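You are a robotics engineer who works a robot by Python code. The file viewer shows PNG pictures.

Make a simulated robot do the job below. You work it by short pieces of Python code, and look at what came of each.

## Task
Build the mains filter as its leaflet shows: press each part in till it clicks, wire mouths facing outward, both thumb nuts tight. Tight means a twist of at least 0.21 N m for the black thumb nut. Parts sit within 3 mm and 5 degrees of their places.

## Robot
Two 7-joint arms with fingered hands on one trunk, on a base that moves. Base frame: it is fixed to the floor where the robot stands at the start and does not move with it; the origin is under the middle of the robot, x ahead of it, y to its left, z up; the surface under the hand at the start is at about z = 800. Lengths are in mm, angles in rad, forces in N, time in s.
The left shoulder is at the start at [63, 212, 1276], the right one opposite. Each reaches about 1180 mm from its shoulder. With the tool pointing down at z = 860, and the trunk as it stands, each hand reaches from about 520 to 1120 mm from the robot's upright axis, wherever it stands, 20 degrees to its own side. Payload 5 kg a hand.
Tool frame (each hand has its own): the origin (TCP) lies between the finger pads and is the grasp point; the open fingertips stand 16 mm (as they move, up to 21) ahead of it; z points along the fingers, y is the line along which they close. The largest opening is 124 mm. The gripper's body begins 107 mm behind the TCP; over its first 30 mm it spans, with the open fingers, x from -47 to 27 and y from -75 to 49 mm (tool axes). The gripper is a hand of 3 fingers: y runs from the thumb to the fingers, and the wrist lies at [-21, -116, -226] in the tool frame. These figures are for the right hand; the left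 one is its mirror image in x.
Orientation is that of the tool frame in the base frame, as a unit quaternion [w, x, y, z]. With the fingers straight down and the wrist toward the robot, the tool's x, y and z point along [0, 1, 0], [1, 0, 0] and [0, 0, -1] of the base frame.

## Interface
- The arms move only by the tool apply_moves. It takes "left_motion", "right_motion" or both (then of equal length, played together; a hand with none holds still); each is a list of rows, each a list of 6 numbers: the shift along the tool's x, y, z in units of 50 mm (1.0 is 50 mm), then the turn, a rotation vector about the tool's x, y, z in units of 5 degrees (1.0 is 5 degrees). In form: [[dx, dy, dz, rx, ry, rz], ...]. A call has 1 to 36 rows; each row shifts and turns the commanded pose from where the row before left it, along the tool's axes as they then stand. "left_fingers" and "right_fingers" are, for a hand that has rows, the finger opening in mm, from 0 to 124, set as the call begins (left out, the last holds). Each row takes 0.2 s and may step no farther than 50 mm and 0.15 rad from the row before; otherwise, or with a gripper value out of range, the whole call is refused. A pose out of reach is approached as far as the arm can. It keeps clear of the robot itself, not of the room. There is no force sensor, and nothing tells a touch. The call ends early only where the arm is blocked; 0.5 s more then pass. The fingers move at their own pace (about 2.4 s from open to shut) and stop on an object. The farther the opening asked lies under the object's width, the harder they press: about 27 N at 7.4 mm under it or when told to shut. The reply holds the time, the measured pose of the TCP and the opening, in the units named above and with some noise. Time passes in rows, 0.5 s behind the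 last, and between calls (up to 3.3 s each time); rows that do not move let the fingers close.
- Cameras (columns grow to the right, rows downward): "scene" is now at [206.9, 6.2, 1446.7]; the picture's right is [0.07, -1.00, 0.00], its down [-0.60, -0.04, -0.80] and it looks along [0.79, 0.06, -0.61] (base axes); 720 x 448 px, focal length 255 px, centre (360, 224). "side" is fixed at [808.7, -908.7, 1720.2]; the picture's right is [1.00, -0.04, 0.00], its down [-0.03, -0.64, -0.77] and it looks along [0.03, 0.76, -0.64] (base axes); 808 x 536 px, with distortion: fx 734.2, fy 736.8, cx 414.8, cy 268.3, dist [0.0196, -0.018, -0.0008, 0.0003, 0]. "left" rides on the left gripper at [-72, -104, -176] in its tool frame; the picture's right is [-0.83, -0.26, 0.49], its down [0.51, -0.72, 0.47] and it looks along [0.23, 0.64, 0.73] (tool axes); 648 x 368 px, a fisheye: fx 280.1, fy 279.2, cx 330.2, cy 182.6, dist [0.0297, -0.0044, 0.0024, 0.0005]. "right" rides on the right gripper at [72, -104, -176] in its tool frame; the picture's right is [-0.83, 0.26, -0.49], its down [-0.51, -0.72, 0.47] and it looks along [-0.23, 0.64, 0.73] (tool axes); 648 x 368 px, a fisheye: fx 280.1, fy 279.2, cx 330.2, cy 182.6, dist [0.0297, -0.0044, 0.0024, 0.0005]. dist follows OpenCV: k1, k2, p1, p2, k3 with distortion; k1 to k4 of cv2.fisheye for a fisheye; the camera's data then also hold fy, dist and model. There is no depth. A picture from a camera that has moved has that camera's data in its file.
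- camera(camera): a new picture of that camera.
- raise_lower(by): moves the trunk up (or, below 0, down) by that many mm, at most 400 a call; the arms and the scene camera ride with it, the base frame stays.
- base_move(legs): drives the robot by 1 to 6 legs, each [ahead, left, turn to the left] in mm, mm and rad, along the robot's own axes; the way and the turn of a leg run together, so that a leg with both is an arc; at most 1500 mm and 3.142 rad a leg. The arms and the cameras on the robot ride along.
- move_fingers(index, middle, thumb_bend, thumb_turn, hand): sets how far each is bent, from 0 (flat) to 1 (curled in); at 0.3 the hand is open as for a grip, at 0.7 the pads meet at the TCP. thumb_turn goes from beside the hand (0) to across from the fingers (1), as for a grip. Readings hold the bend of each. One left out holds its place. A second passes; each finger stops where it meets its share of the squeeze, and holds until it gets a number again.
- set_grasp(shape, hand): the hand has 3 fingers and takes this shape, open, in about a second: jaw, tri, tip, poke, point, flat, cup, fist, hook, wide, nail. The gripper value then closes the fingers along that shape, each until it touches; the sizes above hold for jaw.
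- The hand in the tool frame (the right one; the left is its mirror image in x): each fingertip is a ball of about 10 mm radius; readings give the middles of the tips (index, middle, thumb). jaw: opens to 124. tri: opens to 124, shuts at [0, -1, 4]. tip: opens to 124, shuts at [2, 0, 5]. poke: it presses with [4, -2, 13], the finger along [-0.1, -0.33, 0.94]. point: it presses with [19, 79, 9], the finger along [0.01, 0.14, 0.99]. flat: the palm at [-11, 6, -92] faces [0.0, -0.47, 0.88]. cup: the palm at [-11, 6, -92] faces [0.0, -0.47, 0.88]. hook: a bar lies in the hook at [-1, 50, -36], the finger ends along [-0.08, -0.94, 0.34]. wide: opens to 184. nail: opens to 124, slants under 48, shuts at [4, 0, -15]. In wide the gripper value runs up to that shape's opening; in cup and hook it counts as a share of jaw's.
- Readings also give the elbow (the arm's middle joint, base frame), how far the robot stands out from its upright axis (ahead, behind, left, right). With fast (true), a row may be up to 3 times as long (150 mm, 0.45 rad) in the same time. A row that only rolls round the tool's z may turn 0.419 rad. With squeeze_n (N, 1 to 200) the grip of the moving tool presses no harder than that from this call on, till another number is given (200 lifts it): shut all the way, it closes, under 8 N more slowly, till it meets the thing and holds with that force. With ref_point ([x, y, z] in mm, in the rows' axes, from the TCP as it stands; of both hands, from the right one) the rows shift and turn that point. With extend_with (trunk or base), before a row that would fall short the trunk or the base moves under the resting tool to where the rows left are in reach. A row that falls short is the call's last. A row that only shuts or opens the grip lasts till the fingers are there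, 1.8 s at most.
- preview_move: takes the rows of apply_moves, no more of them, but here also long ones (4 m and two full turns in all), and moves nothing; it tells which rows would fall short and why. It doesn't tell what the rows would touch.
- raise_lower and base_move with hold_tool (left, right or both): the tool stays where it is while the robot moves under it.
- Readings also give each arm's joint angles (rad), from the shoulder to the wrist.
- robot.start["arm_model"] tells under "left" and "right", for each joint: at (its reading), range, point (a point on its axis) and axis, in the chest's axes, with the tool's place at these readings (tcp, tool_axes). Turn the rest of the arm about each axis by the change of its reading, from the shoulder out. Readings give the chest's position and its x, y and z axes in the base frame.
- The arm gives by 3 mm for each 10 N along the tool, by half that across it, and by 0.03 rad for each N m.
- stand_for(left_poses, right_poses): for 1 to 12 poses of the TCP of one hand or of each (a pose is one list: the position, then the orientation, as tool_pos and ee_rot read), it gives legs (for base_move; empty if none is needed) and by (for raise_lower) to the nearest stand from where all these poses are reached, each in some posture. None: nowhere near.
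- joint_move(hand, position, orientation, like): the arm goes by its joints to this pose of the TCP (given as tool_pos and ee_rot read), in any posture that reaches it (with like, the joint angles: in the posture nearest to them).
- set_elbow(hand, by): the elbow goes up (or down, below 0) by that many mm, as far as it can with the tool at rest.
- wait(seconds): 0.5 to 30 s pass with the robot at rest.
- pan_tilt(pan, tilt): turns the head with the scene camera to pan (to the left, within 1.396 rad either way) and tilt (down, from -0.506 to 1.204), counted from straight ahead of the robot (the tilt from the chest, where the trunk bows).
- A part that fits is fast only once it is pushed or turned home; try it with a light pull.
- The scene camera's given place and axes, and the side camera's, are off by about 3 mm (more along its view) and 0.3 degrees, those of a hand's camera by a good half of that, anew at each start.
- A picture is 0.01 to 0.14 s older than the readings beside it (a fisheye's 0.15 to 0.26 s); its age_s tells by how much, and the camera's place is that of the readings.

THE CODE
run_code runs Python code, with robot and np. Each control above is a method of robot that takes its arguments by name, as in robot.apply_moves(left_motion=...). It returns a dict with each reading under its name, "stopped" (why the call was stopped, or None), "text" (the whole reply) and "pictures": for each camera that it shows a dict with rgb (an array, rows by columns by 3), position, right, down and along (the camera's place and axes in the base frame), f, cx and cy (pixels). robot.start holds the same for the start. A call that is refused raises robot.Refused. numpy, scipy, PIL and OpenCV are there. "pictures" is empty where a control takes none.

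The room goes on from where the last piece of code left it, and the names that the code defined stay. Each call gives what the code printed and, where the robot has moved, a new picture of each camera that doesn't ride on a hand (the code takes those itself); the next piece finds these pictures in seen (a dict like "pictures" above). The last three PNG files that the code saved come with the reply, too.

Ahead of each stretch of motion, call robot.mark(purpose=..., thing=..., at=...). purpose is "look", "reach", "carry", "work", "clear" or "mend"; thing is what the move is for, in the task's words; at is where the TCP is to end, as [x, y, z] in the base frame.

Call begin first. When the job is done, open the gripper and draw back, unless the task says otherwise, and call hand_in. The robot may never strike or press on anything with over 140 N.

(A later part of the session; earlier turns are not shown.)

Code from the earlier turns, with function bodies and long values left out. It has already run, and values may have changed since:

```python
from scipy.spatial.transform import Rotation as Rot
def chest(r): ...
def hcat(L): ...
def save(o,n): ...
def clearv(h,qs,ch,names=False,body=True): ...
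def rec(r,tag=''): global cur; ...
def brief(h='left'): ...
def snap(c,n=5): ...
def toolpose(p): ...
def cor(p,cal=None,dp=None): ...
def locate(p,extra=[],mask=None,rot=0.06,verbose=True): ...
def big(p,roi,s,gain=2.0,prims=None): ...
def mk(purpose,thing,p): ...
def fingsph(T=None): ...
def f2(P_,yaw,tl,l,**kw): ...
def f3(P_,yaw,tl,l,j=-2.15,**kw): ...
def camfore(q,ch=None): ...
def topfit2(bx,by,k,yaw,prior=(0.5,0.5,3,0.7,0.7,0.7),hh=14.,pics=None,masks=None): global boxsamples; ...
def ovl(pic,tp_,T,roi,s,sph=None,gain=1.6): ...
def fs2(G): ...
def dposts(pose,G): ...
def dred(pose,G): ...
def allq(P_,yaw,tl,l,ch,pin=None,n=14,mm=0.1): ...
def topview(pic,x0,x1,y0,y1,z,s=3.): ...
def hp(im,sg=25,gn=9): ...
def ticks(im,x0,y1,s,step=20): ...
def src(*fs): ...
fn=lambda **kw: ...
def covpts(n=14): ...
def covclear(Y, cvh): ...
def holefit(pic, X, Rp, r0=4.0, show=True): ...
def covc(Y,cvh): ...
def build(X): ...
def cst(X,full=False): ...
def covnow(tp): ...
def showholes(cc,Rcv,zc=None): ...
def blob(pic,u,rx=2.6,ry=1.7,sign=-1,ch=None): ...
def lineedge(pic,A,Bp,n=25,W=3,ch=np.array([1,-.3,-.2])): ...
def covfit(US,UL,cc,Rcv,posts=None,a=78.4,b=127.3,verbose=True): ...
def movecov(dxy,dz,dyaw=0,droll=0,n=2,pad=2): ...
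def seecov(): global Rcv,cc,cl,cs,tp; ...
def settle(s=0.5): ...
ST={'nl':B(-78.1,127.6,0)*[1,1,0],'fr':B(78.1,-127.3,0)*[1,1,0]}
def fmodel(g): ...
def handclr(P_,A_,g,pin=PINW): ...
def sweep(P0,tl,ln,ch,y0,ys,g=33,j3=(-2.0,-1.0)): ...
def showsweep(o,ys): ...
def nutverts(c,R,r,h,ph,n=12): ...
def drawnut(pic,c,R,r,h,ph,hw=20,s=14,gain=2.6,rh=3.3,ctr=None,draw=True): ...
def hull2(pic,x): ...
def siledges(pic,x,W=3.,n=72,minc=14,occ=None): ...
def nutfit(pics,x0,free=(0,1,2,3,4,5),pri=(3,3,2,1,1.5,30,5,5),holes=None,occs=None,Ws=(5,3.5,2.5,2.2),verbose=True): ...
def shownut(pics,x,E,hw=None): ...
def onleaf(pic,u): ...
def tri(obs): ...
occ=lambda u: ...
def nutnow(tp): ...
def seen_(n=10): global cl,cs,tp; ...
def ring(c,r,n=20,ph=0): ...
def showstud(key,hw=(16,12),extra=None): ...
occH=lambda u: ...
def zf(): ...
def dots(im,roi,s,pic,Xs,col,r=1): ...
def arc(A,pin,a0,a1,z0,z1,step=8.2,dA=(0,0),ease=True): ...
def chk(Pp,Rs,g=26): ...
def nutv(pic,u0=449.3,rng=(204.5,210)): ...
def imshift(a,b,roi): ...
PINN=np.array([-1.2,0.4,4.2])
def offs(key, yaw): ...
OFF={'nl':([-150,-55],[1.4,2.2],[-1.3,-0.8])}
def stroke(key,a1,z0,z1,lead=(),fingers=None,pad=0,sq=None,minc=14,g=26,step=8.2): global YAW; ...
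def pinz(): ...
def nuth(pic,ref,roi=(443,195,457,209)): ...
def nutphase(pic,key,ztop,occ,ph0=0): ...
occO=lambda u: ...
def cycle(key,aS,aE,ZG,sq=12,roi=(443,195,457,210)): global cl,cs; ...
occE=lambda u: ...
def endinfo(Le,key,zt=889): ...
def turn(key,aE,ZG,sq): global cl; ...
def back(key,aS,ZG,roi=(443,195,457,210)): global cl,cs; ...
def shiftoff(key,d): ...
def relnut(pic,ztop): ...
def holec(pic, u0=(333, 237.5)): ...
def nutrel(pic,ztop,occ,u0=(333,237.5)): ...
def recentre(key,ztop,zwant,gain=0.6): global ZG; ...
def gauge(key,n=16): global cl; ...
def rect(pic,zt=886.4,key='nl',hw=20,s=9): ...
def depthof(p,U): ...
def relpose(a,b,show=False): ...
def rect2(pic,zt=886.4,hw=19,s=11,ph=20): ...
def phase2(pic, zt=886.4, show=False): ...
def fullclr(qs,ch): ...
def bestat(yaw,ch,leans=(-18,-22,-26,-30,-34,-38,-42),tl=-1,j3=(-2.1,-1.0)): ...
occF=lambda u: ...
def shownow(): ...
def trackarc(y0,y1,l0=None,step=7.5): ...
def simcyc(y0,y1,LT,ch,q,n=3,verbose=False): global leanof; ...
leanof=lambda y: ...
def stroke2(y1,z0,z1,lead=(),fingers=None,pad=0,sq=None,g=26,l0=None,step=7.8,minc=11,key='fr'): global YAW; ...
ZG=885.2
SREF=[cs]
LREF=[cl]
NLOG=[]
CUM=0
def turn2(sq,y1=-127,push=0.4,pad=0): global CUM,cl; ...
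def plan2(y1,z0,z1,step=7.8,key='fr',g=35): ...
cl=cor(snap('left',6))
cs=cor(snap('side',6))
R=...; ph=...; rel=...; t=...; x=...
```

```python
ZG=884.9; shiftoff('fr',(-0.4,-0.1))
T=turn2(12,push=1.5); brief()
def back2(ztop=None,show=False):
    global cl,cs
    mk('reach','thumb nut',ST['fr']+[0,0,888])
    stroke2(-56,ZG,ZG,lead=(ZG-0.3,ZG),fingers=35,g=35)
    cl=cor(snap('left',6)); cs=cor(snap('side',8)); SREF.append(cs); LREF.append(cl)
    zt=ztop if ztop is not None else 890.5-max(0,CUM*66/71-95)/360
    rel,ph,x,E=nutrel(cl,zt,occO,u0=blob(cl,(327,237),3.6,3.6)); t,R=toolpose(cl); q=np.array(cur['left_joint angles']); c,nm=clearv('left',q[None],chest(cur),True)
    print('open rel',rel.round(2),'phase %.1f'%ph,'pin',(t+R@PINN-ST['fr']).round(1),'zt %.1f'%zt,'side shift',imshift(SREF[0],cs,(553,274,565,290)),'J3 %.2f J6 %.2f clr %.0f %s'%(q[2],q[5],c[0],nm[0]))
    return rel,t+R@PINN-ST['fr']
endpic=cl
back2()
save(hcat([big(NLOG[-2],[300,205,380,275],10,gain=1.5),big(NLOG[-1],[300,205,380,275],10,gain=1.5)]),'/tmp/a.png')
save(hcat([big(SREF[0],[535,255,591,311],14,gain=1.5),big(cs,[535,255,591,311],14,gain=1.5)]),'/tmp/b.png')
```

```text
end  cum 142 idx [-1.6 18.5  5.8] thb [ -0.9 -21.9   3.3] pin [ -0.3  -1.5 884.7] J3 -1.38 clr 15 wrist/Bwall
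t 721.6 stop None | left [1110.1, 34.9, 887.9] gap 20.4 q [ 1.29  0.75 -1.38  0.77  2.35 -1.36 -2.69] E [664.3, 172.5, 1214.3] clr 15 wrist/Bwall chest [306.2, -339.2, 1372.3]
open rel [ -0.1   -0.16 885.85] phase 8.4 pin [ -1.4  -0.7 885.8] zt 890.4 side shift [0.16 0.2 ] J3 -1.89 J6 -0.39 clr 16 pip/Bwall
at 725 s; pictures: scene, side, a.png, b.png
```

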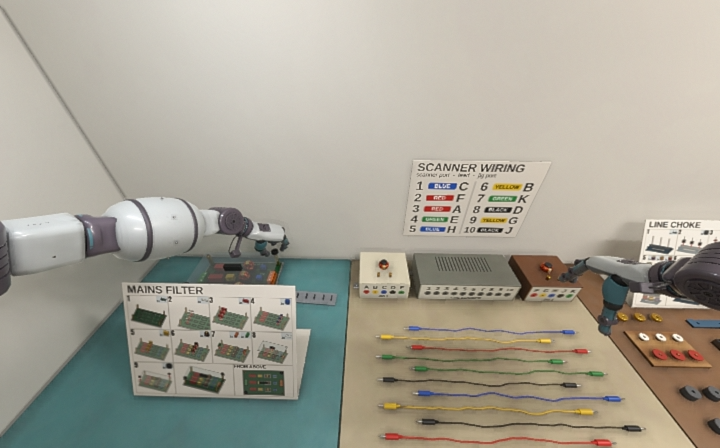

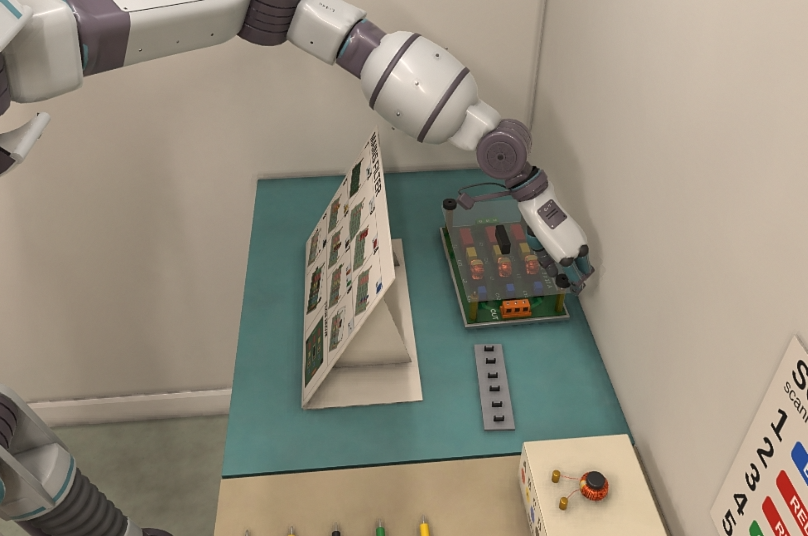

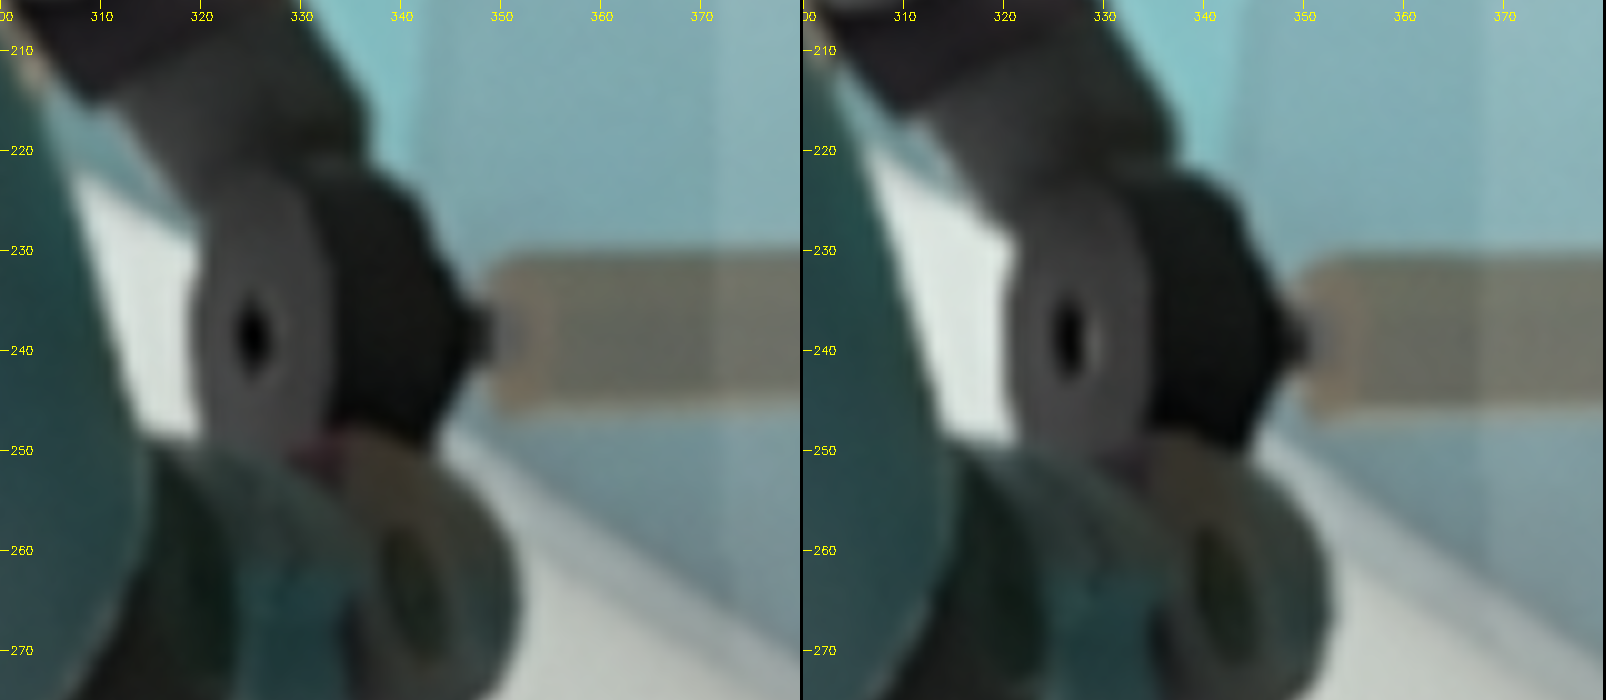

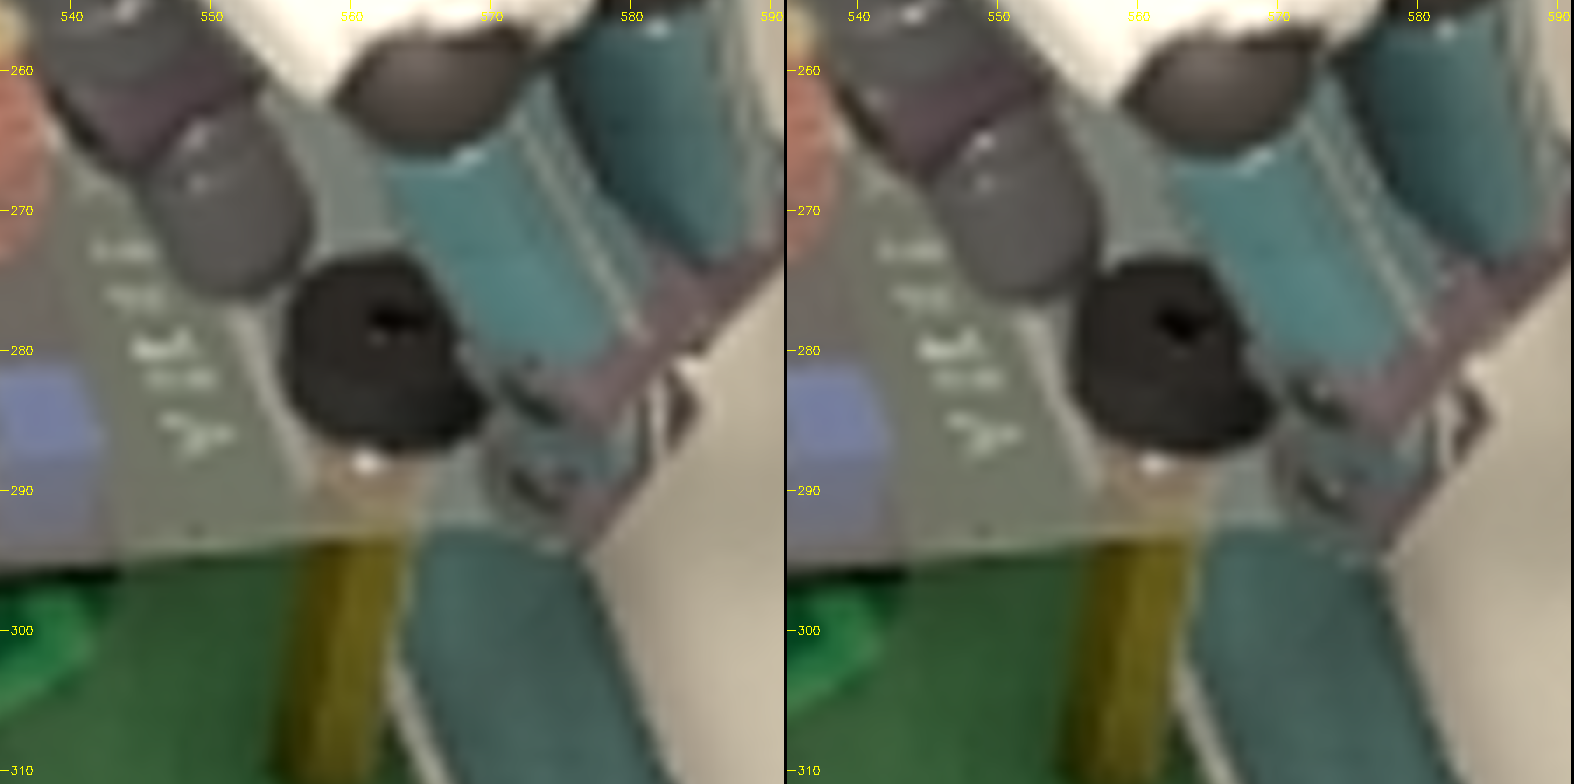

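```python
def cycle(sq=12,push=0.5,first=False):
    global ZG,REL,PZ
    zt=890.5-max(0,CUM*66/71-95)/360
    want=max(884.0,zt-5.0-0.0)+0.0 if zt>889 else max(884.1,885.0-(889-zt)*0.35)
    want=max(884.1,885.5-(890.5-zt)*0.35)
    ZG+=np.clip(want-PZ,-0.8,0.5)*0.8-0.2
    shiftoff('fr',np.clip(-(REL[:2]-[-0.4,-0.1])*0.7,-0.7,0.7))
    T=turn2(sq,push=push)
    if T[2][0]<-2.6 or T[0][0]>1.0: print('DEFLECTED'); return False
    rel,pin=back2(); REL=rel; PZ=pin[2]; return True
REL=np.array([-0.1,-0.16,885.85]); PZ=885.85
cycle(push=1.4) and cycle(push=0.8)
save(hcat([big(NLOG[-4],[300,205,380,275],10,gain=1.5),big(NLOG[-1],[300,205,380,275],10,gain=1.5)]),'/tmp/a.png')
print(ZG,OFF['fr'])
```

```text
end  cum 213 idx [-2.4 19.9  5.6] thb [ -1.2 -22.    2.9] pin [  0.5  -0.3 883.9] J3 -1.38 clr 15 wrist/Bwall
open rel [ -1.29   0.12 886.5 ] phase 7.2 pin [ -1.    0.6 886.5] zt 890.2 side shift [0.12 0.24] J3 -1.89 J6 -0.38 clr 16 pip/Bwall
end  cum 284 idx [-1.5 20.4  6.1] thb [ -1.4 -20.9   3.5] pin [  0.5   0.4 884.2] J3 -1.39 clr 15 wrist/Bwall
open rel [  0.26  -0.42 884.39] phase 2.8 pin [  1.    0.9 884.4] zt 890.0 side shift [0.11 0.35] J3 -1.90 J6 -0.38 clr 15 pip/Bwall
883.5512222222221 ([-127, -56], [np.float64(2.915180764765873), np.float64(2.915180764765873)], [np.float64(-0.2101075908777914), np.float64(-0.2101075908777914)])
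at 740 s; pictures: scene, side, a.png
```

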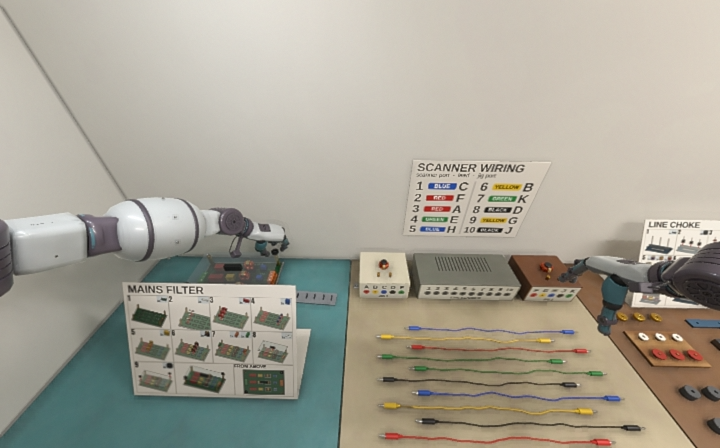

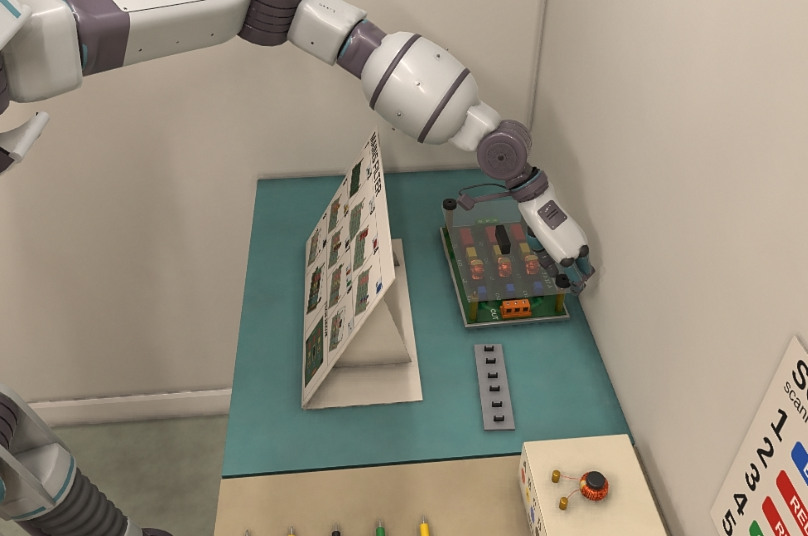

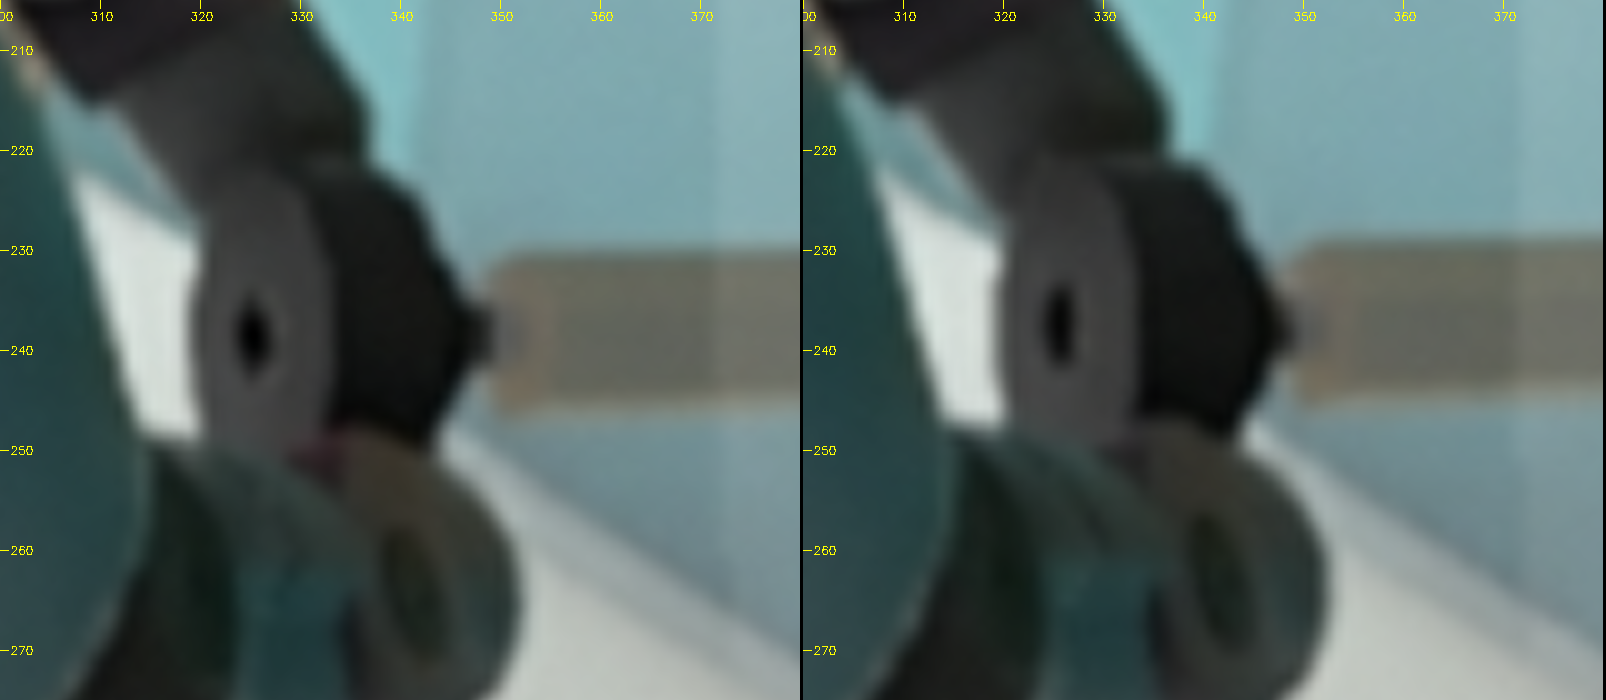

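```python
DZ=1.45; HIST=[]
def ztn(): return max(886.4,890.5-max(0,CUM*67/71-95)/360)
def back2():
    global cl,cs,DZ,REL
    mk('reach','thumb nut',ST['fr']+[0,0,888])
    stroke2(-56,ZG,ZG,lead=(ZG-0.3,ZG),fingers=35,g=35)
    cl=cor(snap('left',6)); cs=cor(snap('side',8)); SREF.append(cs); LREF.append(cl)
    t,R=toolpose(cl); P_=t+R@PINN; DZ+=0.3; DZ+=0.4*(P_[2]-ZG-DZ); u=blob(cl,(328,237),3.6,3.6)
    rel,ph,x,E=nutrel(cl,ztn()+P_[2]-ZG-DZ,occO,u0=u); q=np.array(cur['left_joint angles']); c,nm=clearv('left',q[None],chest(cur),True); REL=rel[:2]
    print('open rel',rel[:2].round(2),'hole',u.round(1),'phase %.1f'%ph,'pin',(P_-ST['fr']).round(1),'filt %.1f zt %.1f'%(ZG+DZ,ztn()),'side',imshift(SREF[0],cs,(553,274,565,290)),'J3 %.2f J6 %.2f clr %.0f %s'%(q[2],q[5],c[0],nm[0]))
    HIST.append((CUM,ZG,P_,u,ph))
def cycle(sq=12,push=0.5):
    global ZG
    want=max(884.3,885.4-(890.5-ztn())*0.3)
    ZG+=np.clip(want-(ZG+DZ),-0.8,0.5)
    shiftoff('fr',np.clip(-(REL[:2]-[-0.4,-0.1])*0.5,-0.6,0.6))
    T=turn2(sq,push=push); print('      hole at end',blob(cl,(327,238),2.2,4).round(1))
    if T[2][0]<-2.7 or T[0][0]>1.0: print('DEFLECTED'); return False
    back2(); return True
REL=np.array([-0.3,-0.3])
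for i in range(5):
    if not cycle(): break
save(hcat([big(NLOG[-6],[300,205,380,275],10,gain=1.5),big(NLOG[-1],[300,205,380,275],10,gain=1.5)]),'/tmp/a.png')
print(ZG,OFF['fr'])
```

```text
end  cum 355 idx [-2.3 20.   5.3] thb [ -0.1 -21.2   2.9] pin [  0.8  -1.1 883.2] J3 -1.38 clr 14 wrist/Bwall
      hole at end [325.9 237.6]
open rel [-0.21 -0.01] hole [326.9 236.8] phase 26.9 pin [ -0.4  -0.3 883.7] filt 884.8 zt 889.8 side [0.2  0.43] J3 -1.89 J6 -0.39 clr 15 pip/Bwall
end  cum 426 idx [-2.2 21.   5.3] thb [ -0.2 -20.3   3.1] pin [  1.    0.1 883.4] J3 -1.38 clr 14 wrist/Bwall
      hole at end [325.9 237.1]
open rel [ 0.04 -0.3 ] hole [327.3 237.3] phase 15.2 pin [ -0.9  -1.2 884.1] filt 884.9 zt 889.6 side [0.13 0.45] J3 -1.92 J6 -0.37 clr 16 pip/Bwall
end  cum 497 idx [-1.4 21.1  4.7] thb [ -1.4 -20.8   3.3] pin [  1.5   1.6 883.5] J3 -1.38 clr 14 wrist/Bwall
      hole at end [326.4 236.8]
open rel [-0.88 -0.01] hole [327.8 236.8] phase 9.9 pin [  0.7   0.4 886.5] filt 885.9 zt 889.5 side [0.04 0.53] J3 -1.92 J6 -0.38 clr 14 pip/Bwall
end  cum 568 idx [-1.2 19.3  4.9] thb [ -0.3 -22.    1.8] pin [  0.5  -0.2 884.3] J3 -1.40 clr 15 wrist/Bwall
      hole at end [325.8 238.1]
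open rel [-0.21  0.62] hole [328.1 236.2] phase 5.8 pin [ -0.    0.8 885.5] filt 885.4 zt 889.3 side [0.04 0.66] J3 -1.92 J6 -0.38 clr 14 pip/Bwall
end  cum 639 idx [-1.5 20.7  4.7] thb [  0.3 -21.1   3.3] pin [  0.1   0.3 883.1] J3 -1.40 clr 14 wrist/Bwall
      hole at end [325.8 238.1]
open rel [ 0.43 -0.42] hole [327.9 237.3] phase 6.1 pin [  0.3  -0.8 883.5] filt 884.6 zt 889.1 side [-0.01  0.68] J3 -1.91 J6 -0.38 clr 14 pip/Bwall
883.2250786027184 ([-127, -56], [np.float64(2.6898206589294515), np.float64(2.6898206589294515)], [np.float64(-0.4621075882161775), np.float64(-0.4621075882161775)])
at 781 s; pictures: scene, side, a.png
```

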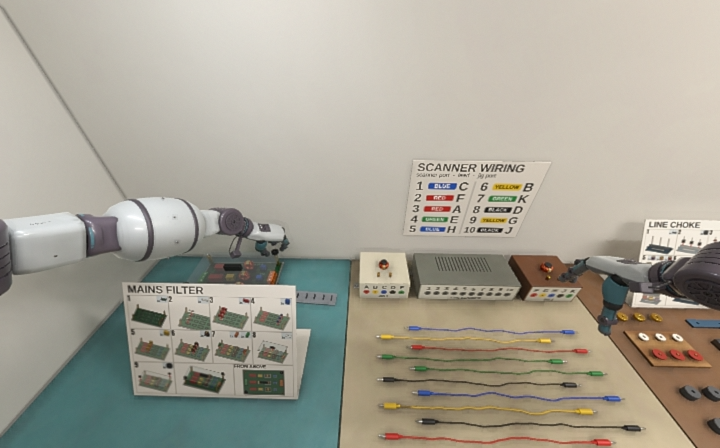

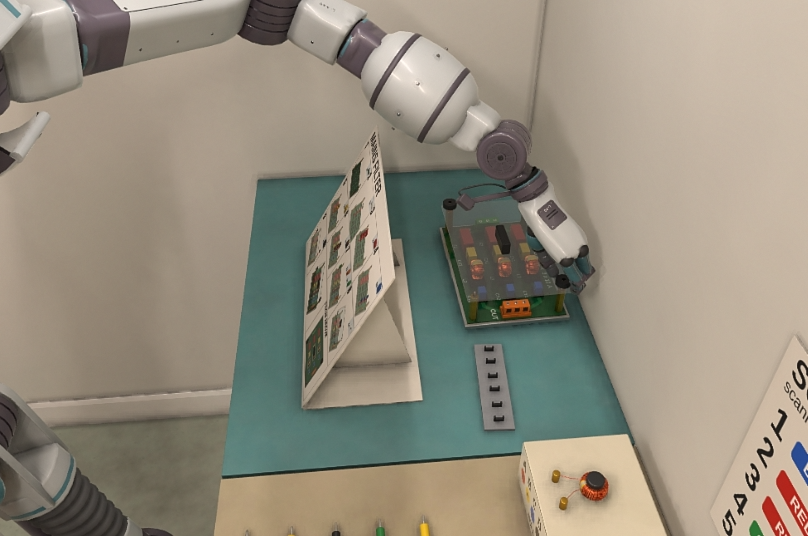

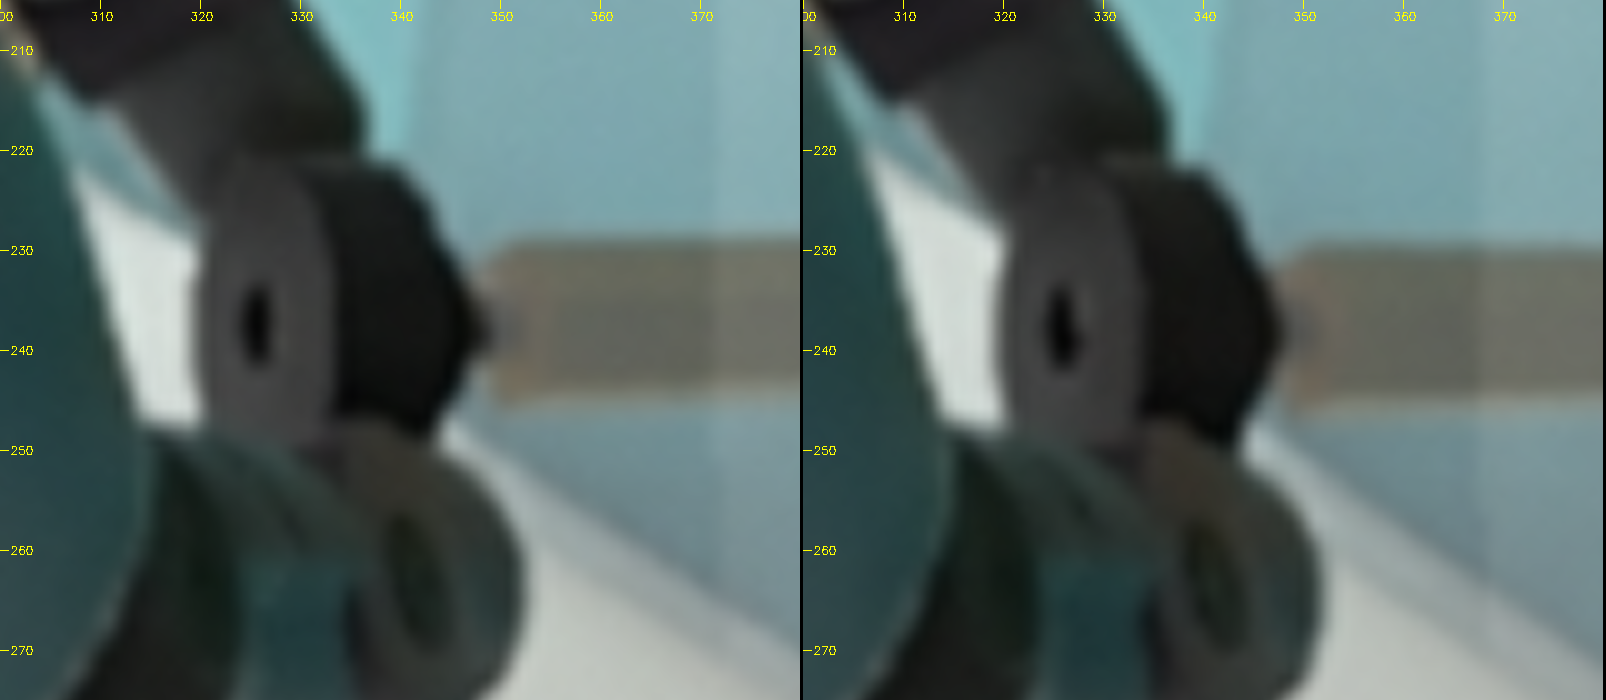

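```python
def cycle(sq=12,push=0.3):
    global ZG
    want=max(884.6,885.4-(890.5-ztn())*0.3)
    ZG+=np.clip(want-(ZG+DZ),-0.6,0.4)
    shiftoff('fr',np.clip(-(REL[:2]-[-0.4,-0.1])*0.5,-0.6,0.6))
    T=turn2(sq,push=push); print('      hole at end',blob(cl,(327,238),2.2,4).round(1))
    if T[2][0]<-2.7 or T[0][0]>1.0: print('DEFLECTED'); return False
    back2(); return True
for i in range(7):
    if not cycle(): break
save(hcat([big(NLOG[-8],[300,205,380,275],10,gain=1.5),big(NLOG[-1],[300,205,380,275],10,gain=1.5)]),'/tmp/a.png')
print(ZG,OFF['fr'])
```

```text
end  cum 710 idx [-2.5 22.3  4.9] thb [  0.  -21.8   4.1] pin [  0.8   0.3 883.4] J3 -1.38 clr 14 wrist/Bwall
      hole at end [326.4 237.5]
open rel [ 1.14 -0.61] hole [328.1 237.7] phase 5.1 pin [  1.    1.1 882.3] filt 884.1 zt 888.9 side [-0.07  0.71] J3 -1.92 J6 -0.38 clr 14 pip/Bwall
end  cum 781 idx [-1.7 20.7  4.8] thb [ -0.4 -22.2   2.7] pin [  1.3  -0.9 883.8] J3 -1.37 clr 14 wrist/Bwall
      hole at end [326.7 238. ]
open rel [0.25 0.34] hole [328.2 236.4] phase 1.8 pin [ -0.9   1.4 884.3] filt 884.6 zt 888.7 side [-0.02  0.81] J3 -1.90 J6 -0.38 clr 14 pip/Bwall
end  cum 852 idx [-1.8 20.8  4.8] thb [  0.1 -22.6   3. ] pin [  0.8  -0.7 884.5] J3 -1.38 clr 15 wrist/Bwall
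      hole at end [327.8 238. ]
open rel [0.03 0.31] hole [328.5 236.7] phase 26.7 pin [  0.1  -0.1 884.6] filt 884.9 zt 888.5 side [-0.11  0.81] J3 -1.92 J6 -0.37 clr 15 pip/Bwall
end  cum 923 idx [-2.3 21.   4.6] thb [  0.5 -21.    4. ] pin [  1.    1.5 883.6] J3 -1.37 clr 15 wrist/Bwall
      hole at end [327.1 238.3]
open rel [-0.38  0.14] hole [328.2 236.6] phase 14.3 pin [ -1.6   0.3 884.5] filt 884.9 zt 888.3 side [-0.05  1.01] J3 -1.91 J6 -0.38 clr 16 pip/Bwall
end  cum 994 idx [-2.2 19.5  6.2] thb [  0.5 -22.2   2.9] pin [  0.2   1.6 883.8] J3 -1.37 clr 15 wrist/Bwall
      hole at end [327.4 238.3]
open rel [-0.25  0.28] hole [328.4 236.7] phase 8.2 pin [ -1.5  -0.2 884.2] filt 884.7 zt 888.2 side [-0.04  0.98] J3 -1.92 J6 -0.38 clr 16 pip/Bwall
end  cum 1065 idx [-2.2 21.8  5.7] thb [ -0.1 -21.6   3.1] pin [  0.6  -0.1 884.4] J3 -1.39 clr 15 wrist/Bwall
      hole at end [327.4 238.3]
open rel [-0.45 -0.27] hole [328.9 237.5] phase 4.8 pin [ -1.6  -0.6 885.7] filt 885.3 zt 888.0 side [-0.1   1.05] J3 -1.92 J6 -0.37 clr 17 pip/Bwall
end  cum 1136 idx [-1.7 21.3  4.7] thb [ -0.5 -22.2   3.2] pin [ -0.1   0.7 883.1] J3 -1.40 clr 14 wrist/Bwall
      hole at end [327.  238.3]
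open rel [-0.8   0.54] hole [328.4 236.5] phase 7.2 pin [ -0.5   1.  884.5] filt 884.8 zt 887.8 side [-0.08  1.14] J3 -1.92 J6 -0.37 clr 16 pip/Bwall
883.4211242064239 ([-127, -56], [np.float64(1.0805653078640345), np.float64(1.0805653078640345)], [np.float64(-0.6968334189018732), np.float64(-0.6968334189018732)])
at 839 s; pictures: scene, side, a.png
```

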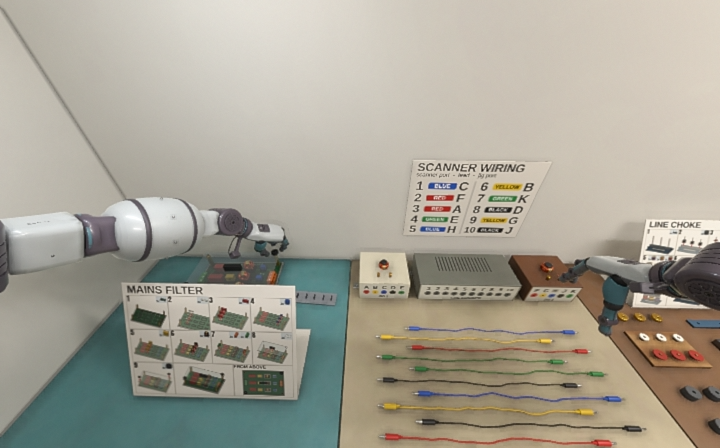

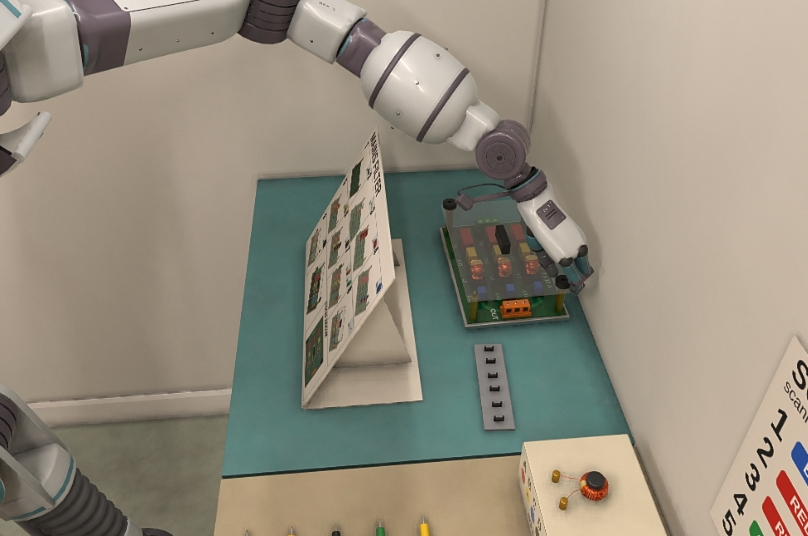

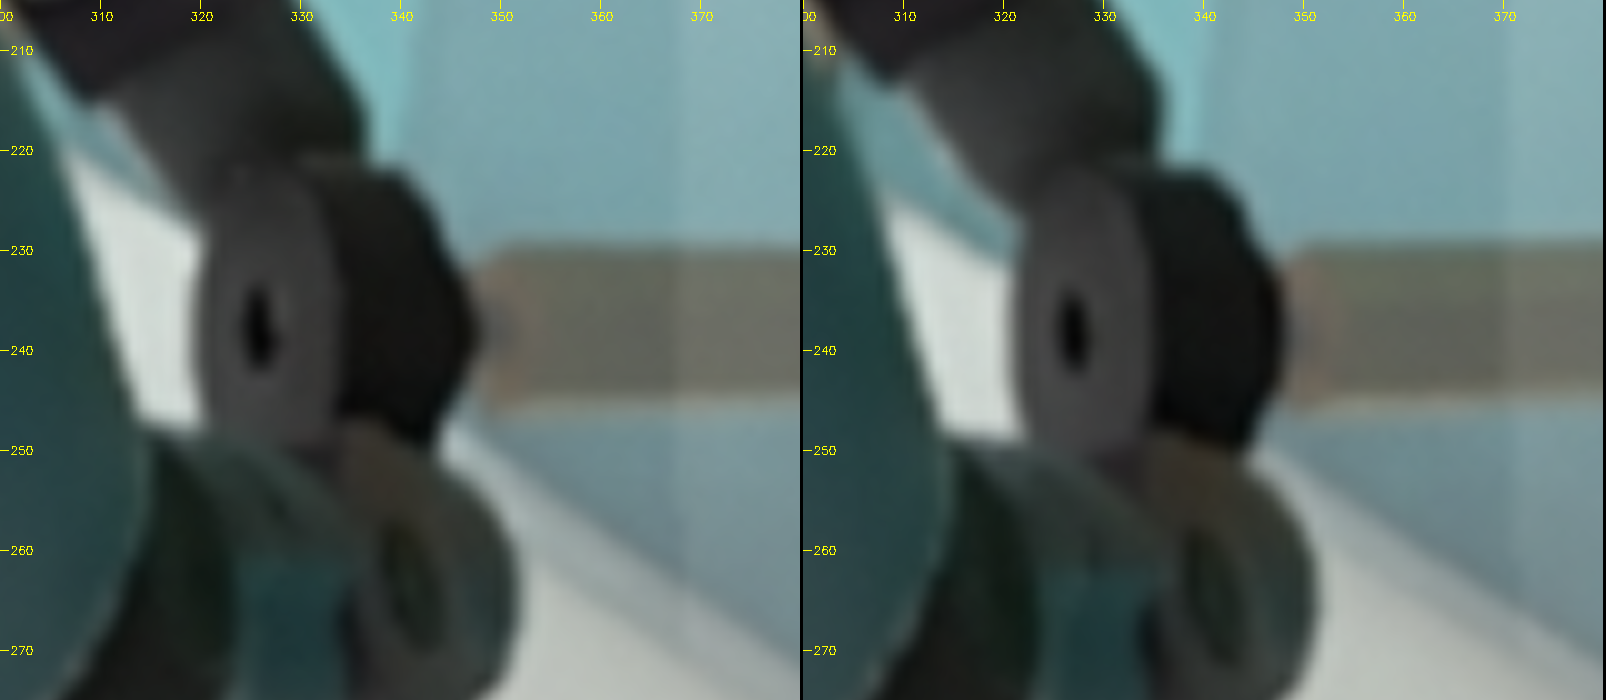

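```python
def ztn(): return max(886.4,890.5-max(0,CUM*64.6/71-95)/360)
for i in range(5):
    if not cycle(sq=11): break
save(hcat([big(NLOG[-6],[300,205,380,275],10,gain=1.5),big(NLOG[-1],[300,205,380,275],10,gain=1.5)]),'/tmp/a.png')
print(ZG,OFF['fr'])
```

```text
end  cum 1207 idx [-0.9 20.4  5.3] thb [ -1.2 -21.4   3.3] pin [  0.3  -0.2 883.8] J3 -1.39 clr 15 wrist/Bwall
      hole at end [327.6 238. ]
open rel [-0.42 -0.09] hole [328.6 237.2] phase 6.3 pin [ -0.6   1.  884.4] filt 884.7 zt 887.7 side [-0.08  1.21] J3 -1.93 J6 -0.37 clr 16 pip/Bwall
end  cum 1278 idx [-2.2 21.5  4.8] thb [ -0.2 -21.2   2.9] pin [ -0.    1.2 883.4] J3 -1.40 clr 15 wrist/Bwall
      hole at end [327.7 238.6]
open rel [ 1.6  -0.84] hole [329.5 238. ] phase 3.9 pin [ -1.    0.9 882.2] filt 883.8 zt 887.5 side [-0.04  1.26] J3 -1.94 J6 -0.36 clr 15 pip/Bwall
end  cum 1349 idx [-1.9 21.1  4.8] thb [  0.1 -22.1   3. ] pin [ -0.1   1.6 883.4] J3 -1.38 clr 15 wrist/Bwall
      hole at end [327.8 238.3]
open rel [0.69 0.54] hole [329.6 236.6] phase 2.4 pin [ -2.    0.7 883.8] filt 884.2 zt 887.4 side [-0.1   1.34] J3 -1.91 J6 -0.38 clr 15 pip/Bwall
end  cum 1420 idx [-2.2 20.5  5.2] thb [  0.  -22.4   3.4] pin [  1.1  -0.  884.6] J3 -1.37 clr 15 wrist/Bwall
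      hole at end [329.2 238.3]
open rel [-0.37  0.91] hole [329.5 236.1] phase 28.6 pin [ -2.1   1.2 884.6] filt 884.8 zt 887.2 side [-0.11  1.44] J3 -1.93 J6 -0.37 clr 17 pip/Bwall
end  cum 1491 idx [-2.8 20.4  4.7] thb [ -0.3 -23.2   2.9] pin [ -0.1   0.5 884.2] J3 -1.40 clr 15 wrist/Bwall
      hole at end [328.9 239.5]
open rel [-0.12 -0.32] hole [329.1 237.4] phase 14.8 pin [ -2.8   0.7 883.1] filt 884.2 zt 887.0 side [-0.13  1.44] J3 -1.93 J6 -0.37 clr 17 pip/Bwall
883.7038768774897 ([-127, -56], [np.float64(0.13839139621526036), np.float64(0.13839139621526036)], [np.float64(-1.4784263715912282), np.float64(-1.4784263715912282)])
at 881 s; pictures: scene, side, a.png
```

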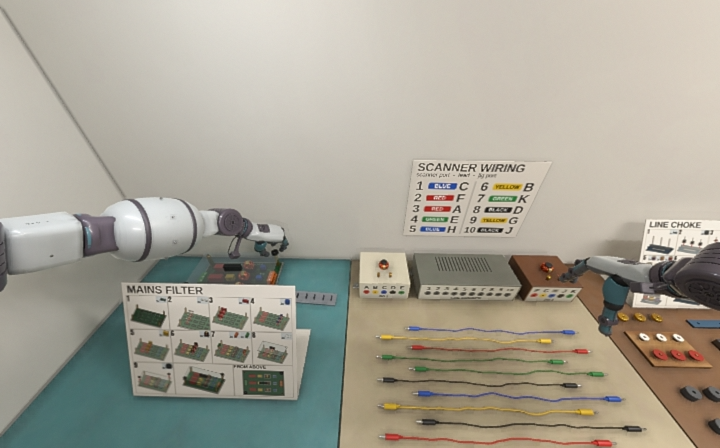

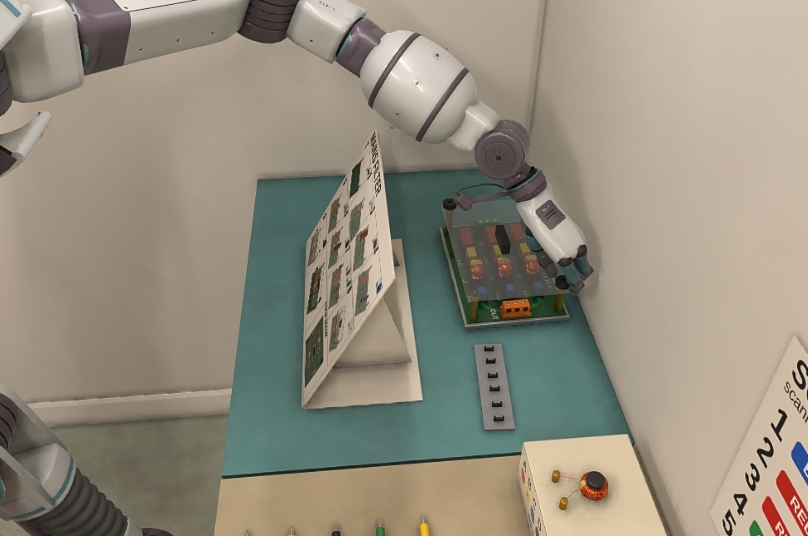

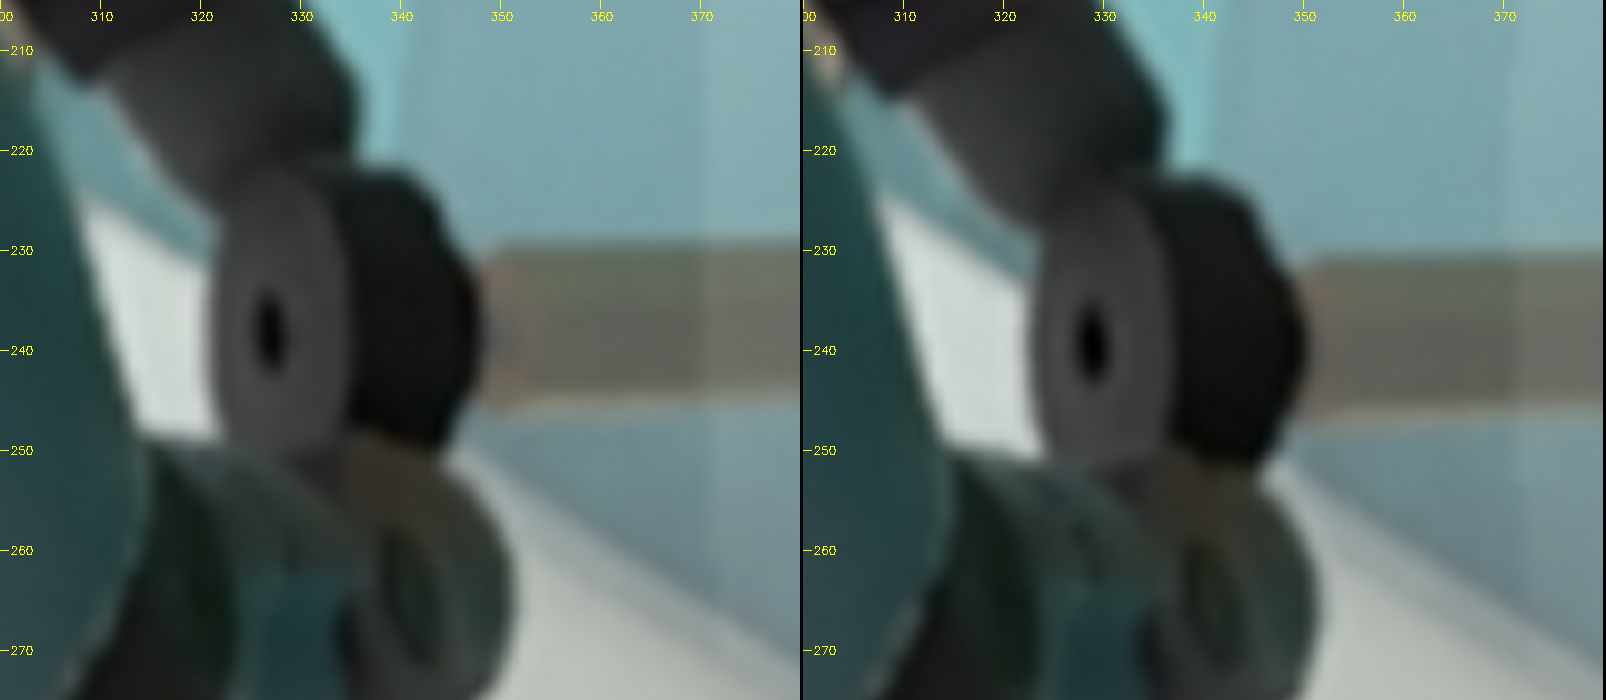

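```python
cl=cor(snap('left',16)); cs=cor(snap('side',16))
def realpin(p):
    d,w,n,res,_=relpose(LREF[1],p); ta,Ra=toolpose(LREF[1]); Rb=Rot.from_rotvec(w,degrees=True).as_matrix()@Ra; return ta+d+Rb@PINN-(ta+Ra@PINN),w,n,res
for i in [0,2,5,9,13,16,19,20,21]:
    d,w,n,res=realpin(LREF[i]); t,R=toolpose(LREF[i]); print(i,d.round(2),w.round(2),n,round(res,2),'reading',(t+R@PINN-ST['fr']).round(1))
print(realpin(cl))
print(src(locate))
LLr=cl['raw']; 
save(hcat([big(LREF[1],[296,205,366,275],10,gain=1.5),big(cl,[296,205,366,275],10,gain=1.5)]),'/tmp/a.png')
save(hcat([big(SREF[1],[535,255,591,311],14,gain=1.5),big(cs,[535,255,591,311],14,gain=1.5)]),'/tmp/b.png')
```

```text
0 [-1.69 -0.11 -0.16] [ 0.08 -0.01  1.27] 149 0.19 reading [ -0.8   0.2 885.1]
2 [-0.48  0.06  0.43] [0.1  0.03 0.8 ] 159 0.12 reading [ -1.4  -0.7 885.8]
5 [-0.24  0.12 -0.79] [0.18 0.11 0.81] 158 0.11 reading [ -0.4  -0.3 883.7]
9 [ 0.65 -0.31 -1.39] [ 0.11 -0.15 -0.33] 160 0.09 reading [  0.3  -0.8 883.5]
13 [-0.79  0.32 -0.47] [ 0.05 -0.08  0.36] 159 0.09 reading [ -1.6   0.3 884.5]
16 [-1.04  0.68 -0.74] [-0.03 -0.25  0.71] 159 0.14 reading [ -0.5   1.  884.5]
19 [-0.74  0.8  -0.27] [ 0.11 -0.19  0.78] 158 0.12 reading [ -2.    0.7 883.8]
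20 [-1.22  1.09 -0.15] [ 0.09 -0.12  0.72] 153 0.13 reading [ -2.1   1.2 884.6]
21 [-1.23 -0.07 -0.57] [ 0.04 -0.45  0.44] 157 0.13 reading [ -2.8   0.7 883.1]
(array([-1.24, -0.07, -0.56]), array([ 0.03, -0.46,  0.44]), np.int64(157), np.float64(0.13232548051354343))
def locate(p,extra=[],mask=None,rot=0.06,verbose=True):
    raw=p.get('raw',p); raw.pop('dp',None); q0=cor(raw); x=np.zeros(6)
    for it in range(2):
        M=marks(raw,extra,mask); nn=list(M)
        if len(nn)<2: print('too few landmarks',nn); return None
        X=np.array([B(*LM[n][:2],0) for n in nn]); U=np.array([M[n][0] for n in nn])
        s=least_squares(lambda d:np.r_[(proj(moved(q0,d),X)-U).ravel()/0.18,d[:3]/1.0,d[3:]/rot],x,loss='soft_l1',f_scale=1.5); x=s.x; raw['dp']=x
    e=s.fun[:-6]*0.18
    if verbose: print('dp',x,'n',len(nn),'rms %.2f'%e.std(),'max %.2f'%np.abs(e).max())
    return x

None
at 881 s; pictures: a.png, b.png
```

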